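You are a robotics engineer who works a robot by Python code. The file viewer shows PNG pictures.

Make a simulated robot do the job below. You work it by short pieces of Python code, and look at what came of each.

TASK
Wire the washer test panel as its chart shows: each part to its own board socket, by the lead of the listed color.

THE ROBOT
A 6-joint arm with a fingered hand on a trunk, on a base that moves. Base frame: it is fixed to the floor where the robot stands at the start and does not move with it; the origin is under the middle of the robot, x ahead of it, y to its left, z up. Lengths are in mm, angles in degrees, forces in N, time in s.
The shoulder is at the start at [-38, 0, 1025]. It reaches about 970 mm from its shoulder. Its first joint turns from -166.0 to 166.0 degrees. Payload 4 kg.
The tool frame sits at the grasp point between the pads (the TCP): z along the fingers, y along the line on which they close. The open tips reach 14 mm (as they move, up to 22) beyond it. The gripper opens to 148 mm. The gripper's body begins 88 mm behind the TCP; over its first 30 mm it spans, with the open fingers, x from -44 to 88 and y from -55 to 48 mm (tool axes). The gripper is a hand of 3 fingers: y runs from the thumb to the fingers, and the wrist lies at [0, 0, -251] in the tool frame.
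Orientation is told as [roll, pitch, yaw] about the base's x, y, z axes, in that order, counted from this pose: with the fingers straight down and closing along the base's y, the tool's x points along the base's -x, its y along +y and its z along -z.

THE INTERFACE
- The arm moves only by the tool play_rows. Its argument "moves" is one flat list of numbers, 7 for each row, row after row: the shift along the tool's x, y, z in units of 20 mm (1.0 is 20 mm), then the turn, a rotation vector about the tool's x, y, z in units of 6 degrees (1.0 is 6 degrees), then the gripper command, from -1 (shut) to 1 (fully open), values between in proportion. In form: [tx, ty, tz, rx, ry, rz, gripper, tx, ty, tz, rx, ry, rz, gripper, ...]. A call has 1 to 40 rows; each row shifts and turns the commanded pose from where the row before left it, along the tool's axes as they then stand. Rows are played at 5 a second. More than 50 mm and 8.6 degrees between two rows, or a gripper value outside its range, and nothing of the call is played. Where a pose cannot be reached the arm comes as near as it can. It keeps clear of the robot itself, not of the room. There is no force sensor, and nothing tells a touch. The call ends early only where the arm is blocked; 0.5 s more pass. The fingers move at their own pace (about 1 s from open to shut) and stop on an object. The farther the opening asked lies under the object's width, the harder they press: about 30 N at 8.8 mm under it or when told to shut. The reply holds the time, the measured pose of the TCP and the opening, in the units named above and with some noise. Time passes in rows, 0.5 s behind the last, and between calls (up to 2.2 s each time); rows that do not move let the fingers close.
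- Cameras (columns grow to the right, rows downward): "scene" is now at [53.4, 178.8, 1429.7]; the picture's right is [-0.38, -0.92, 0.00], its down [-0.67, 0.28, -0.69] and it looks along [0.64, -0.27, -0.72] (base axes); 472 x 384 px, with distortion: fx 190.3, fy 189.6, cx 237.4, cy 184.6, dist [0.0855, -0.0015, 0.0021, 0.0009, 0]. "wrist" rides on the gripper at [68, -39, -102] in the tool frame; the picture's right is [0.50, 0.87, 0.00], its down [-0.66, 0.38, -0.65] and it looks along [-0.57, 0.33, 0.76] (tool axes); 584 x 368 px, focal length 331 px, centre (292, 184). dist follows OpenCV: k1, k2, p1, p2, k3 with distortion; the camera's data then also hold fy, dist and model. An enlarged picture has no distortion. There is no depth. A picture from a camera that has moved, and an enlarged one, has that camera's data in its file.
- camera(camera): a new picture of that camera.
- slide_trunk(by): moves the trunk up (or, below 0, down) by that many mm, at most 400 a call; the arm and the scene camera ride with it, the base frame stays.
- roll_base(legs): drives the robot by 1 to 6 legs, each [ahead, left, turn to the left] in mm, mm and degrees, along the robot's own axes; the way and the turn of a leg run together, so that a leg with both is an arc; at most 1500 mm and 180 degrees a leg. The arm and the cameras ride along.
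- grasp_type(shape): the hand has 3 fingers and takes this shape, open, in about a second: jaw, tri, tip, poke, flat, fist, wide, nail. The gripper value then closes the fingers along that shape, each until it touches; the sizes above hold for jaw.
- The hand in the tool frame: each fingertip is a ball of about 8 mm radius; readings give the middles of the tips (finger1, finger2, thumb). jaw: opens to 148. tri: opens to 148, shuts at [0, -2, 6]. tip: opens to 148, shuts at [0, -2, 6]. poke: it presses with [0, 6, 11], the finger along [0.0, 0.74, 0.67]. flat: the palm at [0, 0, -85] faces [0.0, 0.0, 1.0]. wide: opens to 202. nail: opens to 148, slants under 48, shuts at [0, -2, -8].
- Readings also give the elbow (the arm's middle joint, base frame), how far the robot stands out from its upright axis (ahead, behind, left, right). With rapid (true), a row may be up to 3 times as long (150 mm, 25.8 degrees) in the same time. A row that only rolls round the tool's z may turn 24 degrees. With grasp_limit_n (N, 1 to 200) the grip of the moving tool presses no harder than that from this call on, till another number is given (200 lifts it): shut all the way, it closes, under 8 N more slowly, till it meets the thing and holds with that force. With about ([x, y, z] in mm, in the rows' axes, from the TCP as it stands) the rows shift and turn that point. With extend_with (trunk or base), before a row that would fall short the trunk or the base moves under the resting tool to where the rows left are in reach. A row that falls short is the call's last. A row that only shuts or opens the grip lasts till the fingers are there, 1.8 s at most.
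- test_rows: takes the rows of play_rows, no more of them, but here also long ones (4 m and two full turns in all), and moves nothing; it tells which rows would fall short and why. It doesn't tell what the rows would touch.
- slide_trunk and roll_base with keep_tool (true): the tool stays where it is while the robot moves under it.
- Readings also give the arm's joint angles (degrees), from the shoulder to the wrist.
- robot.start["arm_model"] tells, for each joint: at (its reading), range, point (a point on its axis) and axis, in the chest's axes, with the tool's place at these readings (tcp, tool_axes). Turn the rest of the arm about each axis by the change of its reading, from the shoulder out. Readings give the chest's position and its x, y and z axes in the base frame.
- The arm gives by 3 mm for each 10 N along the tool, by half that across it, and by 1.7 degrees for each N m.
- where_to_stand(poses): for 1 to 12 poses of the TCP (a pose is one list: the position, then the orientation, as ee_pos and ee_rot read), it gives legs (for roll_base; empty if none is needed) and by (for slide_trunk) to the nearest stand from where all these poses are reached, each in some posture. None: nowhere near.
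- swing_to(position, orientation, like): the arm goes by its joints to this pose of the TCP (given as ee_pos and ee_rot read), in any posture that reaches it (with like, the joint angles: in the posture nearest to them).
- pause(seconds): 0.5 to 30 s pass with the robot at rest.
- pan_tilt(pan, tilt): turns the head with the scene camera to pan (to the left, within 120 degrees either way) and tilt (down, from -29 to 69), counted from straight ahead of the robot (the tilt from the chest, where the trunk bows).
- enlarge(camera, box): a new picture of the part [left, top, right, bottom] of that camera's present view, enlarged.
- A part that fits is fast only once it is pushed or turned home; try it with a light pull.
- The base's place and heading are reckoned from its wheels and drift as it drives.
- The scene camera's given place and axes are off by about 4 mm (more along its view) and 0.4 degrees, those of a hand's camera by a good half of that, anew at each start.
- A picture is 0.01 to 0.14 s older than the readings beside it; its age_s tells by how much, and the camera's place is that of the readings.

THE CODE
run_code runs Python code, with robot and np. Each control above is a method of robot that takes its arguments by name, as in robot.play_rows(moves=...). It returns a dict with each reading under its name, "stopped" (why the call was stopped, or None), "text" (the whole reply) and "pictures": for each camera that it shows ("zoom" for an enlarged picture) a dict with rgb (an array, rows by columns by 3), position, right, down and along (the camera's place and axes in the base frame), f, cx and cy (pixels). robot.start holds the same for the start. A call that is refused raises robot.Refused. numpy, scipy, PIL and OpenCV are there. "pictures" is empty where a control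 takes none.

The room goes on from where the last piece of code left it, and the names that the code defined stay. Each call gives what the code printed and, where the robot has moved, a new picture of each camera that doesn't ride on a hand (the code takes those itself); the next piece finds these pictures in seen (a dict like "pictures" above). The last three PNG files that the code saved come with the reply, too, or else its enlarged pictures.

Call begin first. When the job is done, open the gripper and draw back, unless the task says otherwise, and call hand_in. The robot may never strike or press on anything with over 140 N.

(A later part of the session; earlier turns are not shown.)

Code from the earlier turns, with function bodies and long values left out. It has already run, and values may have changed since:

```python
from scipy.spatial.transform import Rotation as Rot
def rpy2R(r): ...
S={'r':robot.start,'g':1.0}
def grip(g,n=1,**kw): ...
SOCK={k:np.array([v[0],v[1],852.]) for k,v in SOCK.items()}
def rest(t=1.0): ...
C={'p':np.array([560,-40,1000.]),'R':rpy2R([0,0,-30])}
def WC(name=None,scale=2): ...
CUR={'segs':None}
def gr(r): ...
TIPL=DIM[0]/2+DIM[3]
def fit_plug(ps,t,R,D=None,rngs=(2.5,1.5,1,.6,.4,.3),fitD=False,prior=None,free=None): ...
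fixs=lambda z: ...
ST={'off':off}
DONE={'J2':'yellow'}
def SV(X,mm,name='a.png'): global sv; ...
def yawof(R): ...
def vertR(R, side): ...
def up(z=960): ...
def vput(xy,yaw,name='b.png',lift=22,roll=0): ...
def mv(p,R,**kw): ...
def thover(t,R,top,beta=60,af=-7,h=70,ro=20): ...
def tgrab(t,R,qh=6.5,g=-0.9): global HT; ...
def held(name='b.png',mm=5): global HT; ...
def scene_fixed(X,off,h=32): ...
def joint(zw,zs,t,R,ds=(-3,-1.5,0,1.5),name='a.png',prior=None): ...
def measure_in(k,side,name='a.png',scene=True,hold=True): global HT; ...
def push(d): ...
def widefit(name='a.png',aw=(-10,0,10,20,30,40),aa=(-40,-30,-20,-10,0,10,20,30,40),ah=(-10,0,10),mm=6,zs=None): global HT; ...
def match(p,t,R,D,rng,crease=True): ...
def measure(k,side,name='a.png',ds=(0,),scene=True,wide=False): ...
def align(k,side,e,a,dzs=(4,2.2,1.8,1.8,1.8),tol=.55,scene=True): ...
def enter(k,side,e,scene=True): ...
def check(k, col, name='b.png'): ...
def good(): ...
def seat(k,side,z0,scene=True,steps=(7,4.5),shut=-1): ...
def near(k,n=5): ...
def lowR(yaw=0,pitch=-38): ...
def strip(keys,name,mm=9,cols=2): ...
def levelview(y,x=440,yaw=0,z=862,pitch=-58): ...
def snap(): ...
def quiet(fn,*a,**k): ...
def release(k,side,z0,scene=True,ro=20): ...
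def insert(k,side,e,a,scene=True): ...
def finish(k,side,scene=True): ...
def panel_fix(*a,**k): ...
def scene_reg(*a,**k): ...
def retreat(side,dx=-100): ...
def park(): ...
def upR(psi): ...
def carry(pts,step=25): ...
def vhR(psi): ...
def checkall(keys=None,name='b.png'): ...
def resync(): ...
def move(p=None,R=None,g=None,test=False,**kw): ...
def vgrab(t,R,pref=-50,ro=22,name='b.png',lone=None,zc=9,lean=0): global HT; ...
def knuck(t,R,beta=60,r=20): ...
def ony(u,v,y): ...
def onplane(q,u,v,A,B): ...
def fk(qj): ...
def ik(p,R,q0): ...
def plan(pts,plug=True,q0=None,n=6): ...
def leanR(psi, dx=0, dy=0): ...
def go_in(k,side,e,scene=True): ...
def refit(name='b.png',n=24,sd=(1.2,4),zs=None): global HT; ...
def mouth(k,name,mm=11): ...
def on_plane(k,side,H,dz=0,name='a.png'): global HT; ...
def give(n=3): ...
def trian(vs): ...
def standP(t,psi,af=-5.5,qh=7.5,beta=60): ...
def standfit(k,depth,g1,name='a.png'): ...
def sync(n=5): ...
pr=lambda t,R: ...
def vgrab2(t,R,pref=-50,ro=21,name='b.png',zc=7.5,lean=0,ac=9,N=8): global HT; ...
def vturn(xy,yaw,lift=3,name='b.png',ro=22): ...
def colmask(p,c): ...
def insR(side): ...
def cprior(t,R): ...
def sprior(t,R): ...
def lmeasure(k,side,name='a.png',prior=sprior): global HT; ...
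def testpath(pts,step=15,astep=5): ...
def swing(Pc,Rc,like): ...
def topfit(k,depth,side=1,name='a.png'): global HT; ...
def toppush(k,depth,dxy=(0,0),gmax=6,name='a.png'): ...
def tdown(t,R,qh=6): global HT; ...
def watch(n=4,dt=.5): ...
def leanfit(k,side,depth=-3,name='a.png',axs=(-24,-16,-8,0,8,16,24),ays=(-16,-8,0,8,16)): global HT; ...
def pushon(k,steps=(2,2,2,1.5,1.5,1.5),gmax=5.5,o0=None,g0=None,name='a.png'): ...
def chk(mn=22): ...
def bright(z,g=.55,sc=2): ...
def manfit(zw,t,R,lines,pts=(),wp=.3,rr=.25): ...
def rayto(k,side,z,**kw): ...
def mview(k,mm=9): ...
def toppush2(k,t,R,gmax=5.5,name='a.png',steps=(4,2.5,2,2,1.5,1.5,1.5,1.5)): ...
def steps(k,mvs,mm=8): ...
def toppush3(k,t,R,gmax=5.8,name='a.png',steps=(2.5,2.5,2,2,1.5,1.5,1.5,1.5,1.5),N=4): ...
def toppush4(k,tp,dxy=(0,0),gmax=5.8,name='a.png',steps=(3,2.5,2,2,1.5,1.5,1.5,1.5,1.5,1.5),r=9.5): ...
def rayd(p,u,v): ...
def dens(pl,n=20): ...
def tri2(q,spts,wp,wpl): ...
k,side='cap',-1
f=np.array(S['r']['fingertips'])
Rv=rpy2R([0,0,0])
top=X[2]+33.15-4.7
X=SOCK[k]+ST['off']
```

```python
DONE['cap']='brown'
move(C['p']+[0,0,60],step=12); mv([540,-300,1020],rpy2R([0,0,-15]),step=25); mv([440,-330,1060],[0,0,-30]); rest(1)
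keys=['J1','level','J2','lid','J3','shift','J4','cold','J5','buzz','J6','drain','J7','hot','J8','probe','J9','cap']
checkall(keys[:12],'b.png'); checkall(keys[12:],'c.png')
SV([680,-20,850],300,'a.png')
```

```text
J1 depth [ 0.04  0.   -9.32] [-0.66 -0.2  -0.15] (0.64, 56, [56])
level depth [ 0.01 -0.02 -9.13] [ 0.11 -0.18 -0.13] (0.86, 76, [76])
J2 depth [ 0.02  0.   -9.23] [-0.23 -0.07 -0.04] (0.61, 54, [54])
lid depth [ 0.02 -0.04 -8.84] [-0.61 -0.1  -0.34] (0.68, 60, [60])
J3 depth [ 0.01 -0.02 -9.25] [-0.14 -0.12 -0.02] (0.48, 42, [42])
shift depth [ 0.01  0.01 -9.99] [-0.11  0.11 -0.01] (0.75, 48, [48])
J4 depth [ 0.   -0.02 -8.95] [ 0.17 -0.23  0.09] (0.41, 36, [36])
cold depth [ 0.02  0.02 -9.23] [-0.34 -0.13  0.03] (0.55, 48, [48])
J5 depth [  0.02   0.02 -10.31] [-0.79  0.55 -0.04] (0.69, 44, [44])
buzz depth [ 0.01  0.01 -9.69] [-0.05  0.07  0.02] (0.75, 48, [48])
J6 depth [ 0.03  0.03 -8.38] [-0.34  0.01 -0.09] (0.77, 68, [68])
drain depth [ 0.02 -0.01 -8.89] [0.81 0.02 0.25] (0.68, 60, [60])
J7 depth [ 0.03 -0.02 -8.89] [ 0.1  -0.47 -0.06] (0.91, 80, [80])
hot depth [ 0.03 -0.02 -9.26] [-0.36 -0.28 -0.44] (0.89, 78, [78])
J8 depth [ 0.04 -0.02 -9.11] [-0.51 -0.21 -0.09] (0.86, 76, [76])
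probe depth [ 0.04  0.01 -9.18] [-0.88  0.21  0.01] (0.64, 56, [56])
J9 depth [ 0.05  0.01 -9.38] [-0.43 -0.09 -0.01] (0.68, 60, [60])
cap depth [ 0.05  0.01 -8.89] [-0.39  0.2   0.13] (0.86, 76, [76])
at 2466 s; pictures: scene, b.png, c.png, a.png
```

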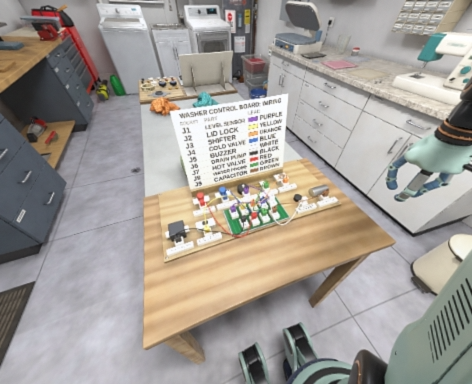

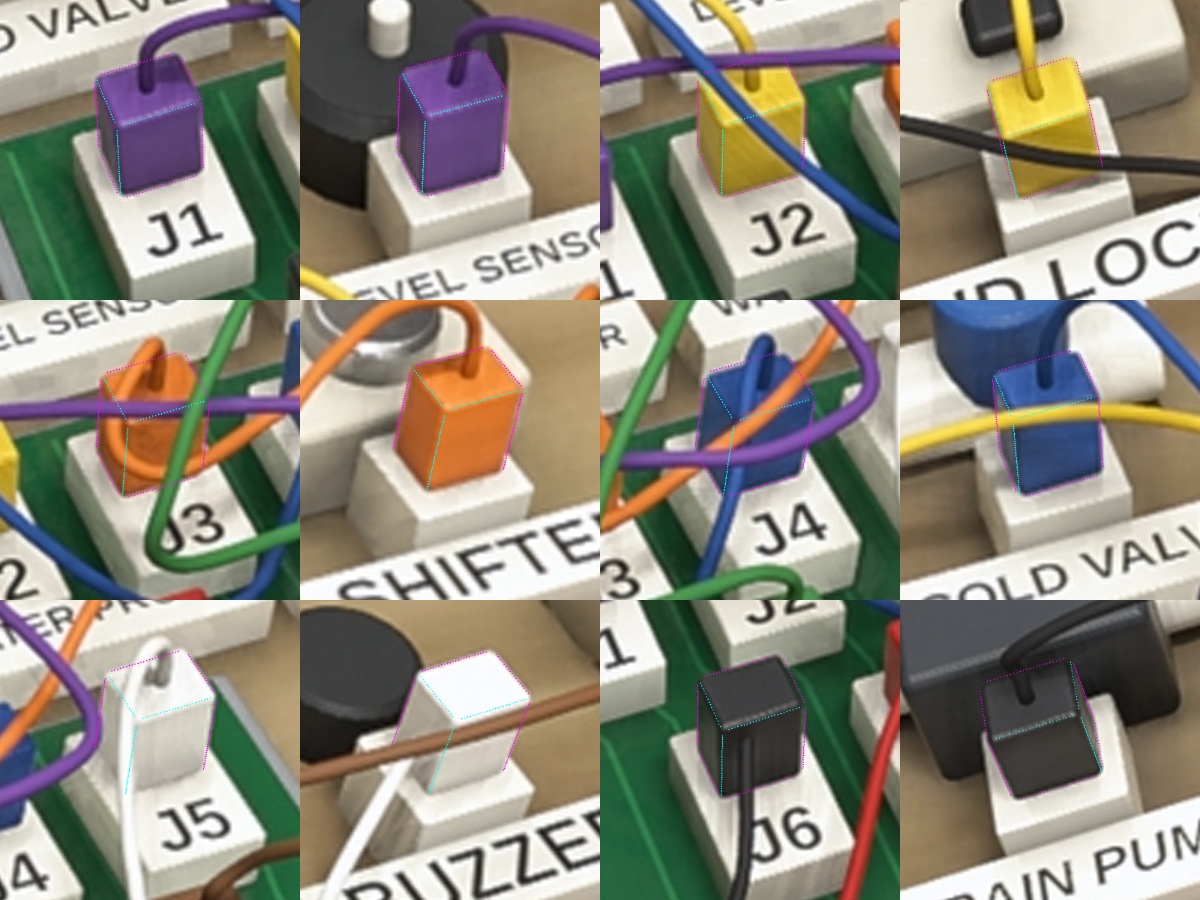

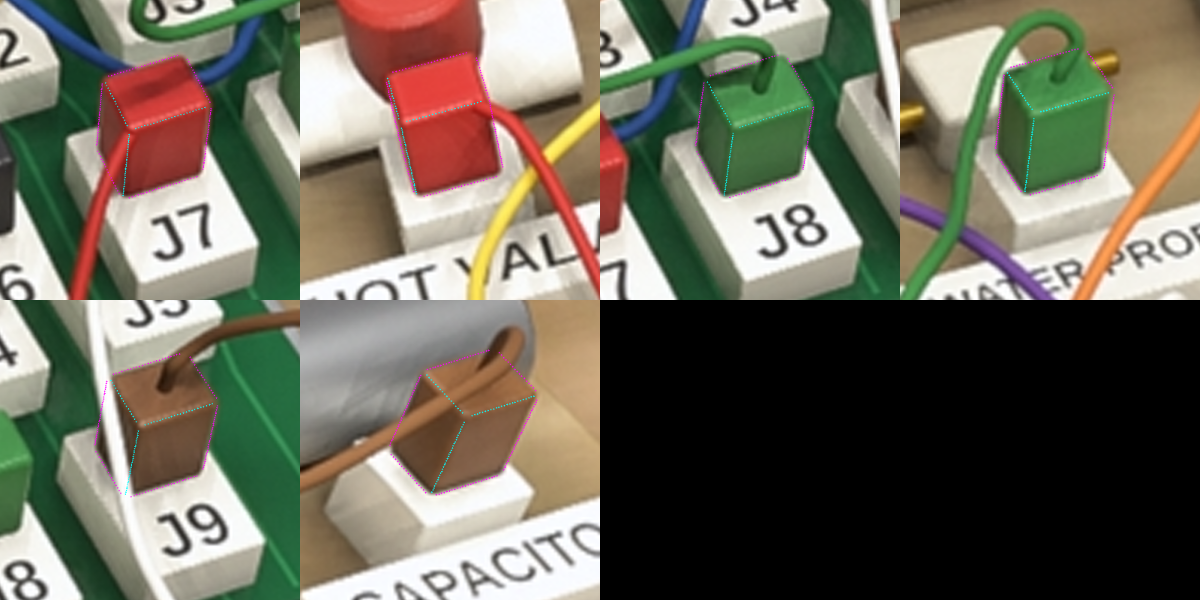

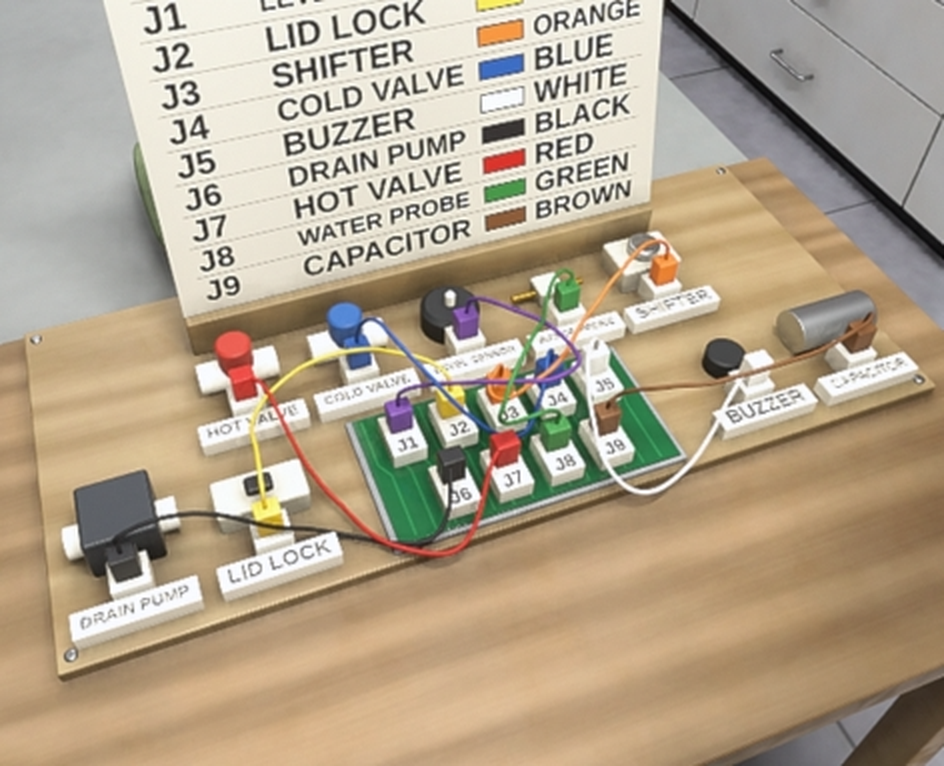

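```python
k='J6'; ST['col']='black'; ST['off']=np.zeros(3); X=SOCK[k]; top=X[2]+33.15-9.3
mv([520,-100,1030],[0,0,0],g=gr(21)); mv([X[0]-30,X[1],990],[0,0,0]); mv([X[0],X[1],top+60],[0,0,0],step=12); mv([X[0],X[1],top+26],[0,0,0],step=8); rest(.5)
ST['off']=panel_fix(near(k,7),ST['off'],ref=k)
t,R=leanfit(k,-1,depth=-9.3,axs=(-4,0,4),ays=(-4,0,4)); WC('b.png')
```

```text
off [-0. -0. -0.] {} tip [ 2.23  2.94 -7.47] tilt [ 1.03  0.62 -0.02] (0.9, 63, [63]) centre [ 2.46  2.56 13.62]
at 2472 s; pictures: scene, a.png, b.png
```

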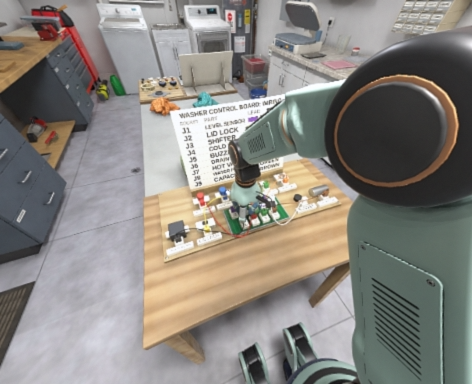

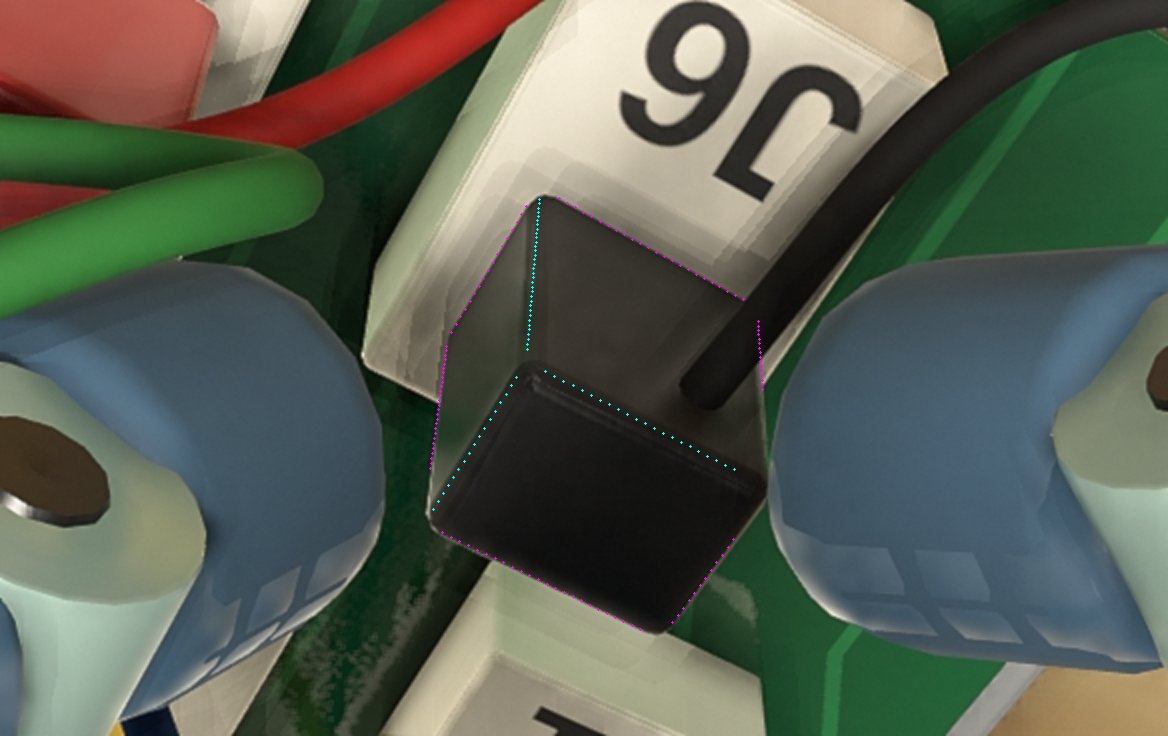

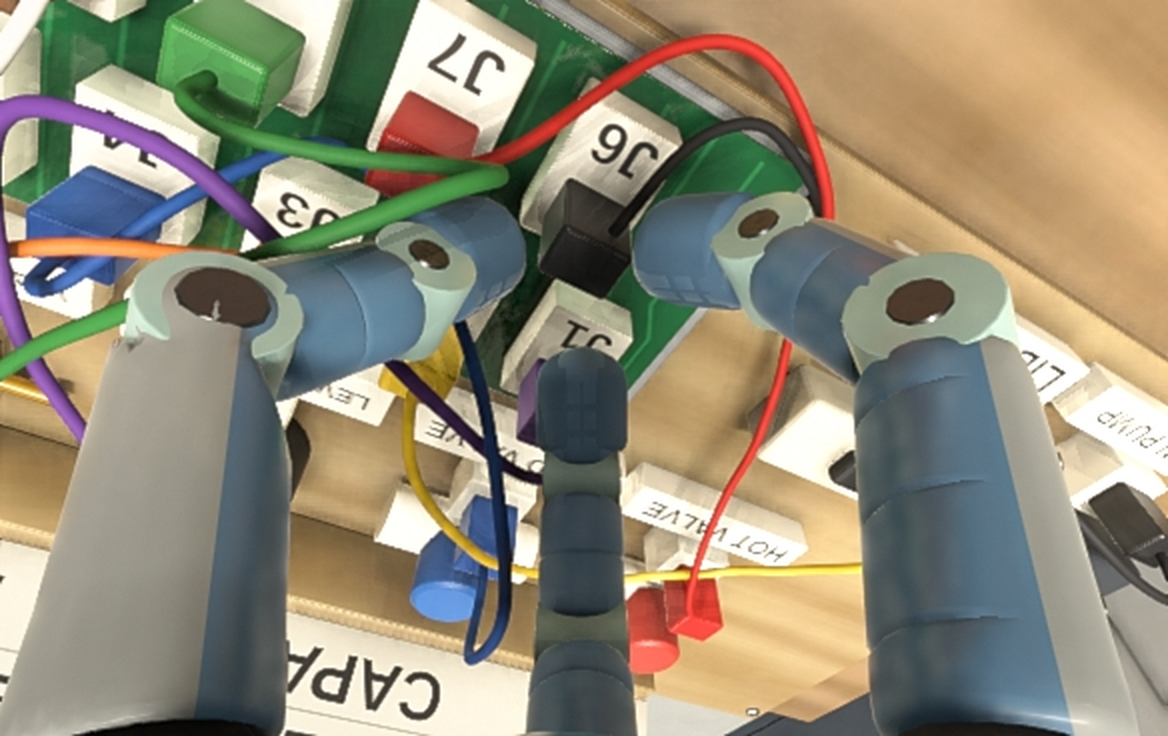

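```python
print(X, C['p'], S['r']['ee_pos'])
toppush4(k,X+[1.8,2.2,25.5],dxy=(0,0),r=10.2,name='b.png',steps=(3,2,1.5,1.5,1.2,1.0,1.0))
mv([X[0],X[1],top+26],[0,0,0],step=4); rest(.5)
t,R=leanfit(k,-1,depth=-9.3,axs=(-4,0,4),ays=(-4,0,4))
```

```text
[614.85  26.6  854.81] [614.85  26.6  904.66] [613.2, 26.0, 901.8]
[[8.5, 5.0, 5.5], [-10.0, 4.8, 6.3], [0.1, -10.4, 5.7]]
cmd 893.3 give [ 2.8 -1.5  2.8] depth~-5.9 [[8.2, 4.1, 6.0], [-7.7, 5.0, 5.4], [0.1, -10.4, 5.7]]
cmd 891.3 give [0.  0.1 3.6] depth~-7.0 [[8.0, 5.5, 6.2], [-9.3, 4.9, 5.8], [0.1, -10.4, 5.7]]
cmd 889.8 give [ 0.1 -0.2  5.1] depth~-7.0 [[9.4, 4.4, 4.9], [-8.0, 4.8, 5.7], [0.1, -10.4, 5.7]]
cmd 888.3 give [ 0.5 -0.6  7.8] depth~-5.9 [[8.4, 4.9, 6.3], [-8.0, 4.8, 5.7], [0.1, -10.4, 5.7]]
[[17.6, 10.4, 5.5], [-17.6, 10.3, 5.9], [-0.4, -21.0, 5.4]]
tip [ 1.96  3.21 -8.  ] tilt [ 0.86 -1.46  0.11] (0.92, 66, [66]) centre [ 1.42  2.9  13.09]
at 2489 s; pictures: scene, b.png, a.png
```

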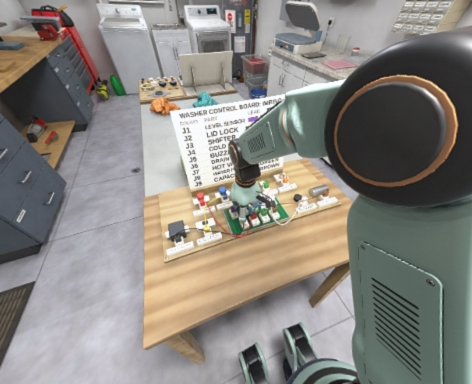

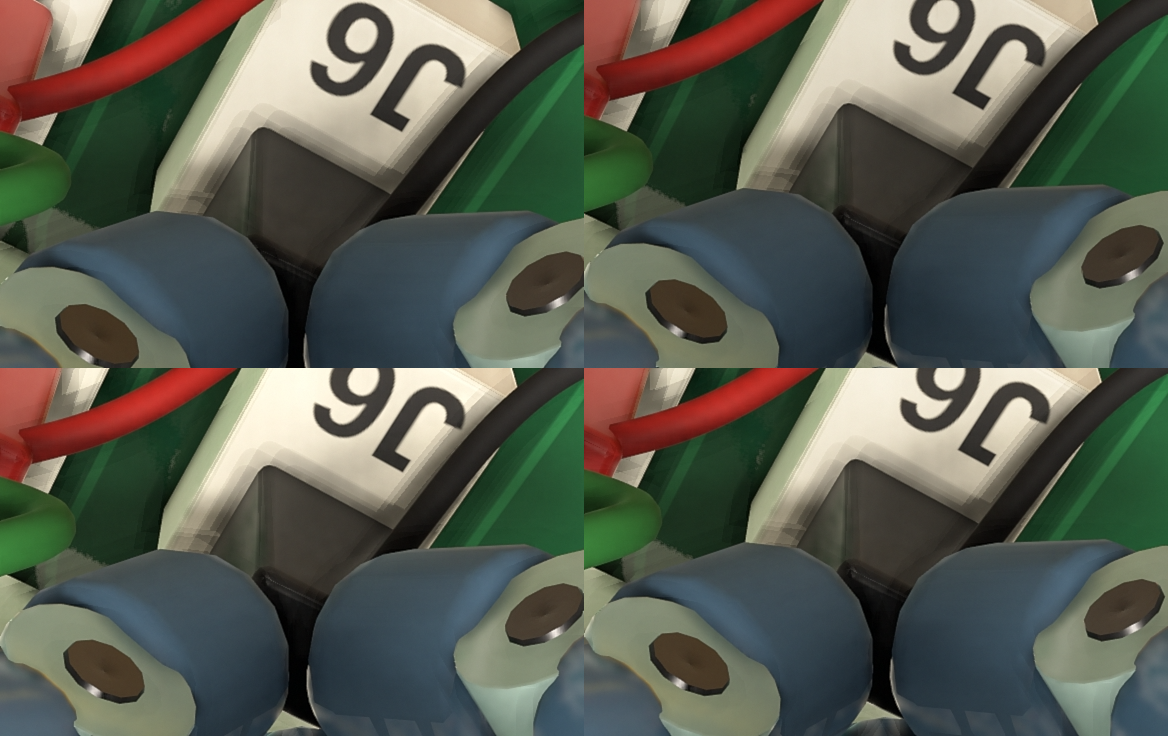

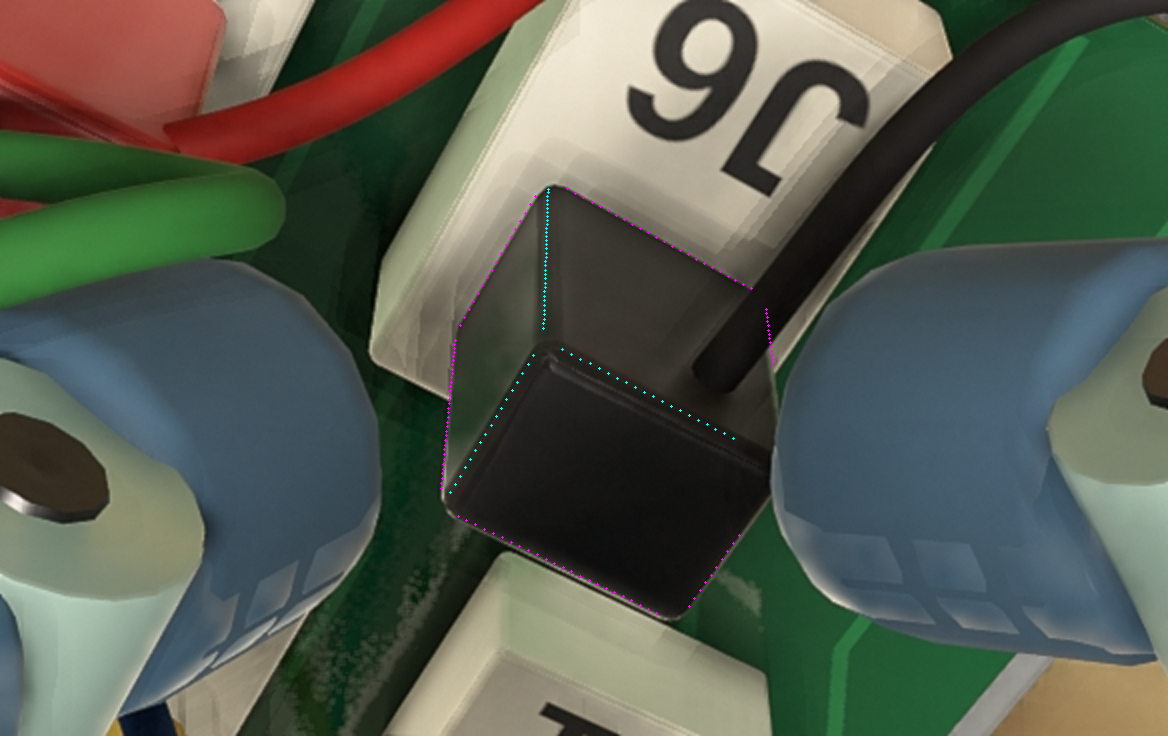

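```python
move(C['p']+[-3,2,40],step=8); move(C['p']+[0,0,70],step=15)
mv([520,-100,1040],[0,0,0]); mv([440,-330,1060],[0,0,-30]); grip(1,grasp_limit_n=200); rest(5)
checkall(keys,'b.png')
SV([720,-20,900],330,'a.png'); SV([650,-30,860],120,'c.png')
print(S['r']['ee_pos'],S['r']['gripper_width'])
```

```text
J1 depth [ 0.04  0.01 -9.2 ] [-0.68 -0.15 -0.09] (0.61, 54, [54])
level depth [ 0.   -0.03 -9.15] [ 0.18 -0.22 -0.14] (0.88, 77, [77])
J2 depth [ 0.01  0.01 -9.21] [-0.18 -0.01 -0.04] (0.62, 55, [55])
lid depth [ 0.02 -0.05 -8.86] [-0.61 -0.09 -0.34] (0.69, 61, [61])
J3 depth [ 0.01 -0.02 -9.37] [-0.28 -0.12 -0.09] (0.61, 54, [54])
shift depth [ 0.01  0.   -9.98] [-0.15  0.13  0.02] (0.77, 49, [49])
J4 depth [ 0.01 -0.01 -8.79] [ 0.12 -0.22  0.1 ] (0.4, 35, [35])
cold depth [ 0.03  0.02 -9.28] [-0.31 -0.15  0.01] (0.53, 47, [47])
J5 depth [  0.03   0.04 -10.28] [-0.87  0.6  -0.01] (0.77, 49, [49])
buzz depth [ 0.01  0.01 -9.69] [-0.05  0.07  0.02] (0.77, 49, [49])
J6 depth [ 0.03 -0.01 -9.43] [-0.19 -0.28 -0.18] (0.72, 63, [63])
drain depth [ 0.02 -0.01 -8.9 ] [0.82 0.03 0.26] (0.7, 62, [62])
J7 depth [ 0.02 -0.01 -8.83] [ 0.13 -0.33 -0.01] (0.77, 68, [68])
hot depth [ 0.03 -0.02 -9.27] [-0.36 -0.29 -0.44] (0.89, 78, [78])
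J8 depth [ 0.04 -0.02 -9.14] [-0.51 -0.28 -0.02] (0.8, 70, [70])
probe depth [ 0.02 -0.01 -9.15] [-0.53  0.03  0.01] (0.66, 58, [58])
J9 depth [ 0.05  0.02 -9.41] [-0.44 -0.05  0.  ] (0.67, 59, [59])
cap depth [ 0.05  0.01 -8.88] [-0.4   0.2   0.14] (0.85, 75, [75])
[439.0, -330.1, 1058.2] 148.1
at 2502 s; pictures: scene, b.png, a.png, c.png
```

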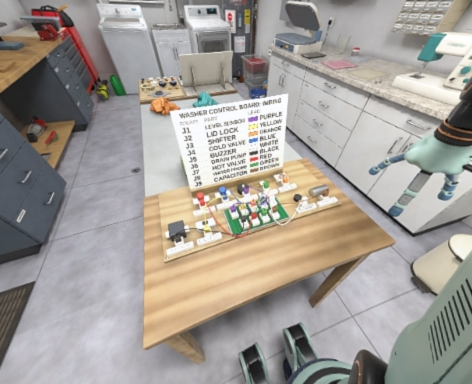

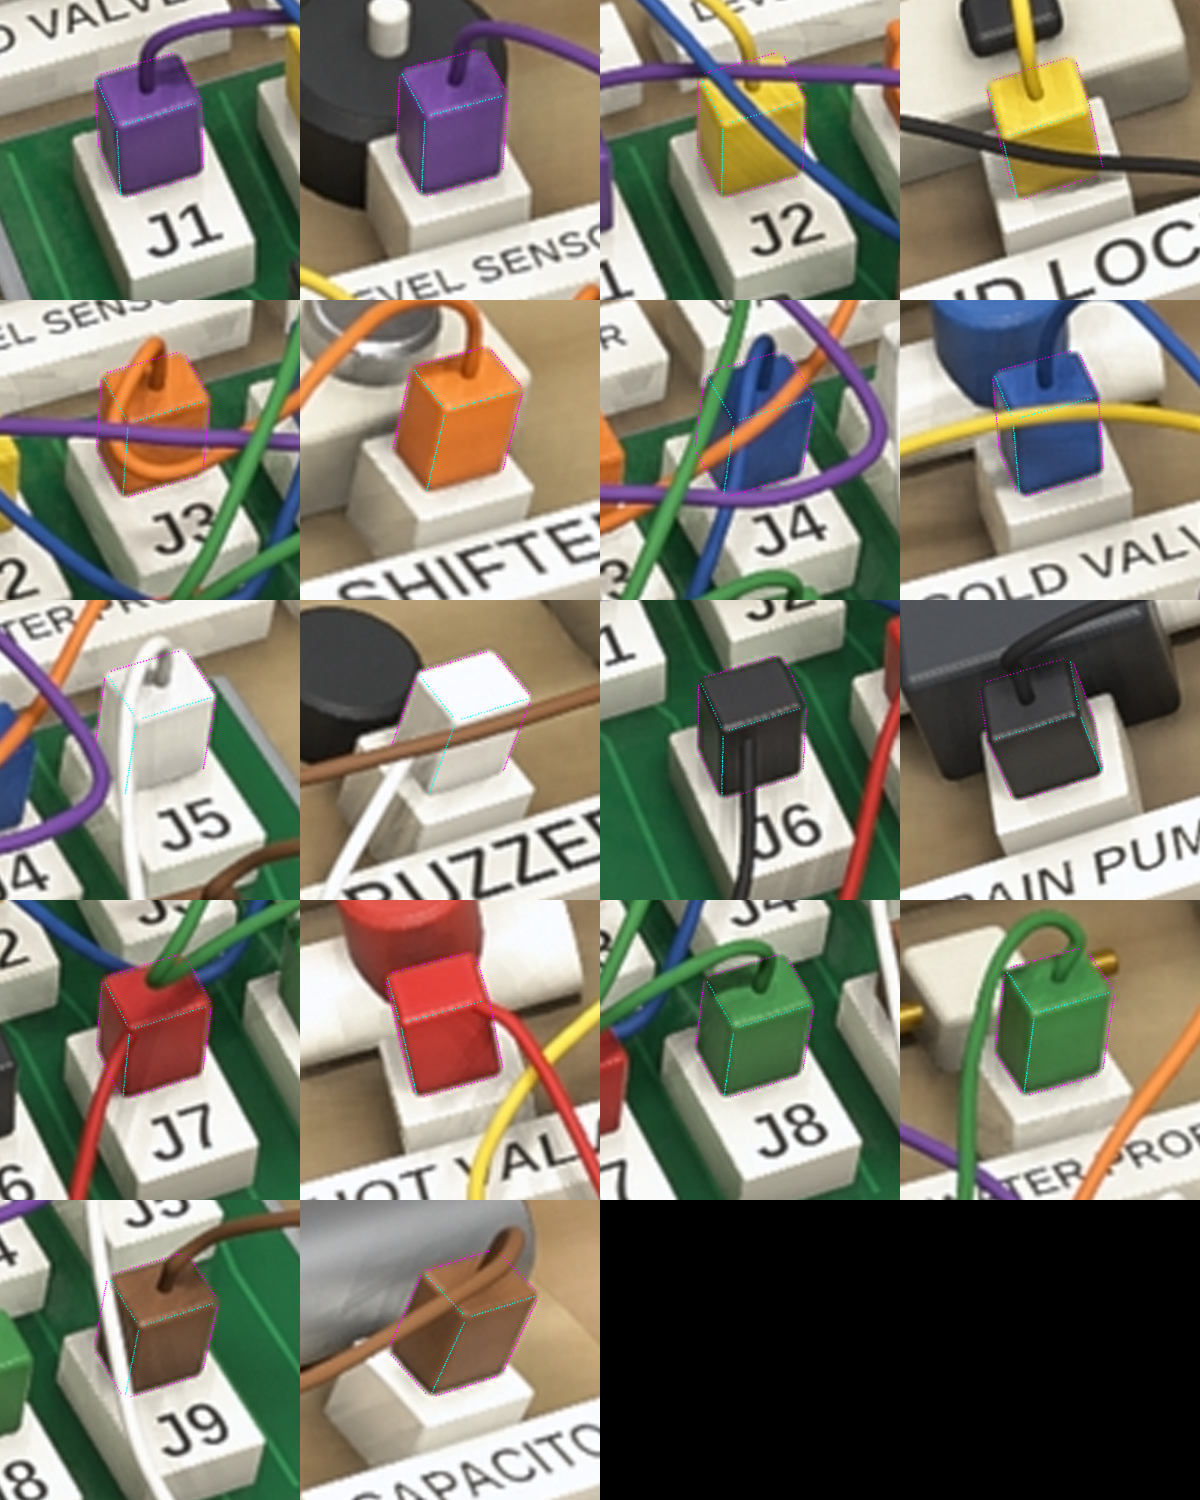

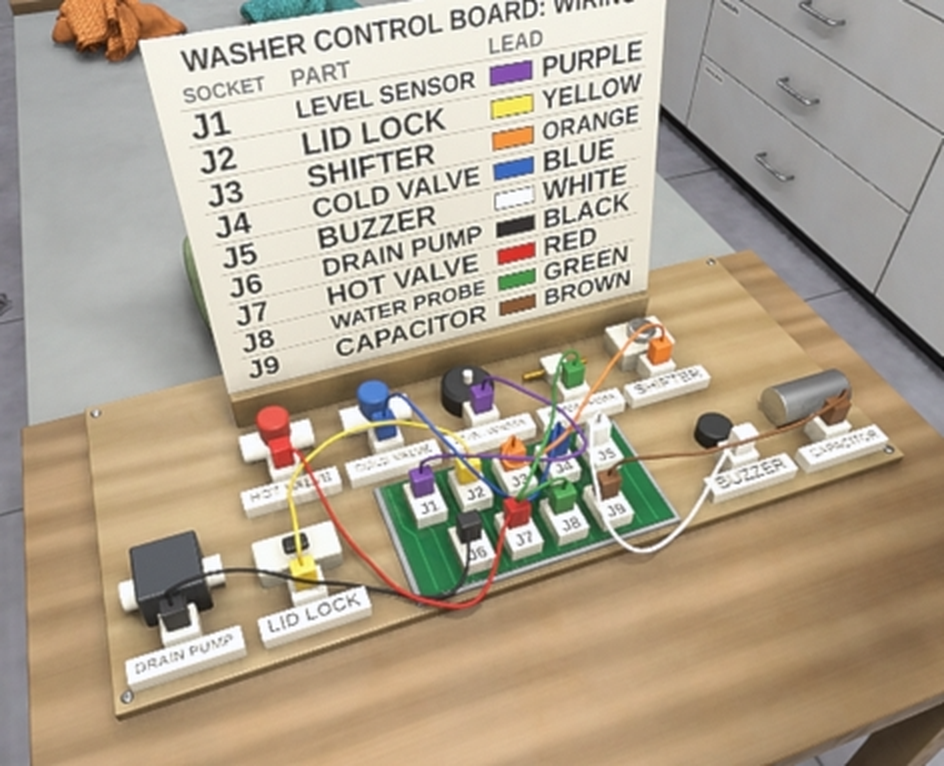

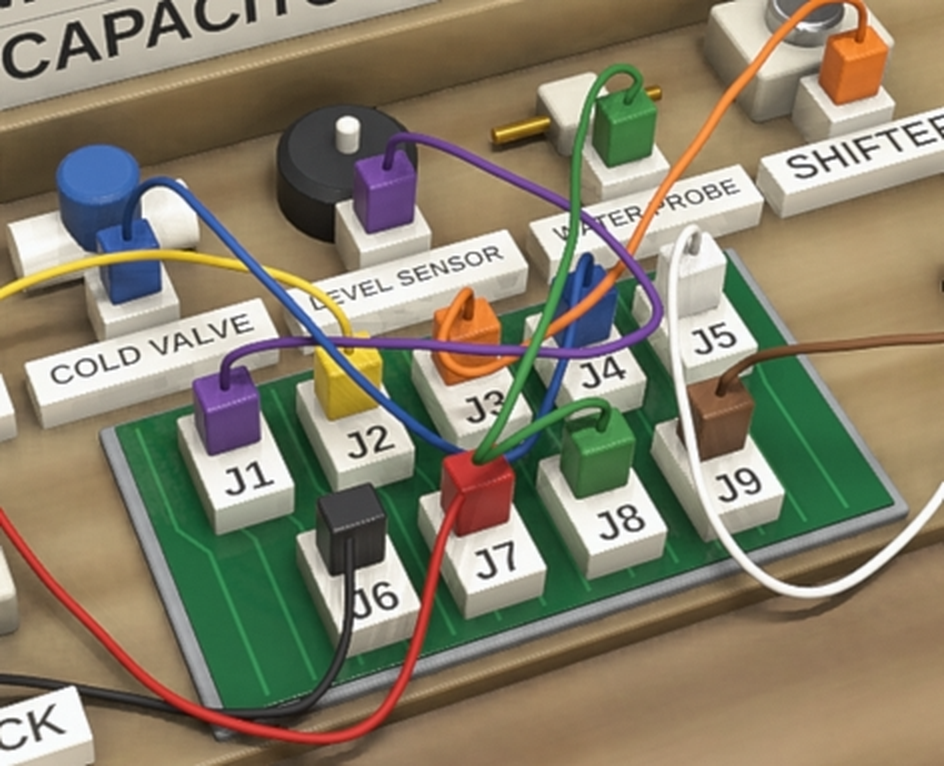

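```python
def check2(k,col):
    CUR['segs']=None; ST['off']=np.zeros(3); ST['col']=col; out=[]
    for rep in range(2):
        zs=scene_reg(SOCK[k]+[0,0,10],np.zeros(3)); X=SOCK[k]; Ri=insR(1); res=[]
        def pr(t,R):
            e=t+R[:,0]*(TIPL-7)-X; return np.r_[e[:2]/.1,np.degrees(Rot.from_matrix(R@Ri.T).as_rotvec())/[3,3,1]]
        for dz in (-9.3,-8):
            t,R,_,q=fit_plug([zs],X+[0,0,TIPL+dz],Ri,rngs=(1.5,1.2,1,.6,.4),prior=pr); res.append((q[1],t,R,q))
        res.sort(key=lambda a:-a[0]); _,t,R,q=res[0]
        out.append(np.r_[(t+R[:,0]*TIPL-X)[2],np.degrees(Rot.from_matrix(R@Ri.T).as_rotvec())[:2],q[1]])
    print('%-6s %-7s'%(k,col),np.round(out,1).tolist())
for k_ in keys: check2(k_,DONE[k_])
```

```text
J1     purple  [[-8.6, -1.6, -2.3, 59.0], [-8.6, -1.6, -2.3, 59.0]]
level  purple  [[-8.9, 0.0, -1.2, 77.0], [-8.9, 0.1, -1.3, 75.0]]
J2     yellow  [[-9.1, -0.5, -0.7, 55.0], [-9.1, -0.5, -0.7, 56.0]]
lid    yellow  [[-8.6, -1.0, -0.7, 64.0], [-8.6, -1.0, -0.7, 64.0]]
J3     orange  [[-9.1, -0.9, -1.3, 54.0], [-9.1, -0.9, -1.3, 54.0]]
shift  orange  [[-9.1, -2.0, -1.7, 71.0], [-9.1, -2.0, -1.7, 73.0]]
J4     blue    [[-8.4, -0.8, -2.4, 37.0], [-8.4, -0.8, -2.1, 38.0]]
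cold   blue    [[-8.7, -0.9, -2.1, 50.0], [-8.7, -1.0, -2.1, 50.0]]
J5     white   [[-9.6, -2.4, 0.0, 49.0], [-9.7, -2.2, 0.3, 49.0]]
buzz   white   [[-9.7, -0.0, 0.2, 49.0], [-9.7, -0.0, 0.2, 49.0]]
J6     black   [[-8.7, -0.9, -1.9, 67.0], [-8.7, -0.8, -1.9, 67.0]]
drain  black   [[-8.6, 1.5, -1.2, 62.0], [-8.6, 1.5, -1.2, 60.0]]
J7     red     [[-8.6, -0.0, -1.2, 68.0], [-8.6, -0.0, -1.2, 68.0]]
hot    red     [[-8.7, -0.9, -2.0, 81.0], [-8.7, -0.9, -2.1, 81.0]]
J8     green   [[-8.7, -1.4, -1.4, 72.0], [-8.7, -1.4, -1.4, 70.0]]
probe  green   [[-8.7, -2.6, -1.3, 70.0], [-8.7, -2.7, -1.4, 71.0]]
J9     brown   [[-9.0, -1.4, -1.0, 59.0], [-9.0, -1.3, -1.0, 59.0]]
cap    brown   [[-8.6, -1.8, -0.2, 77.0], [-8.6, -1.8, -0.2, 76.0]]
at 2502 s; pictures: 6319_zoom.png, 6321_zoom.png, 6323_zoom.png
```

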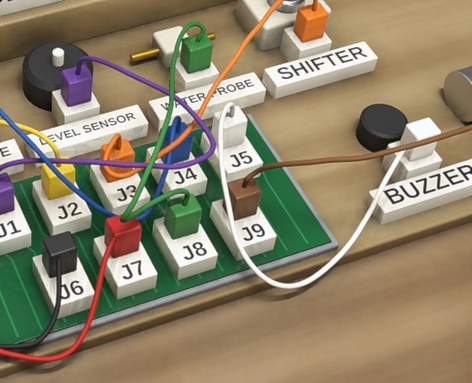

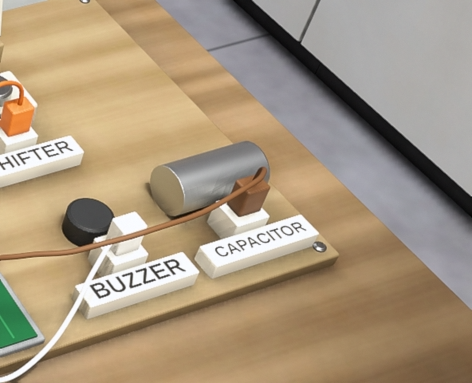

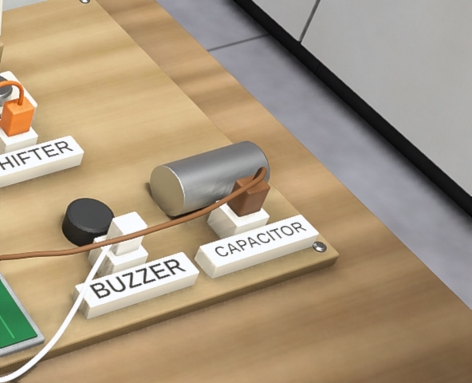

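Request:
hand_in()

```text
Handed in.
```

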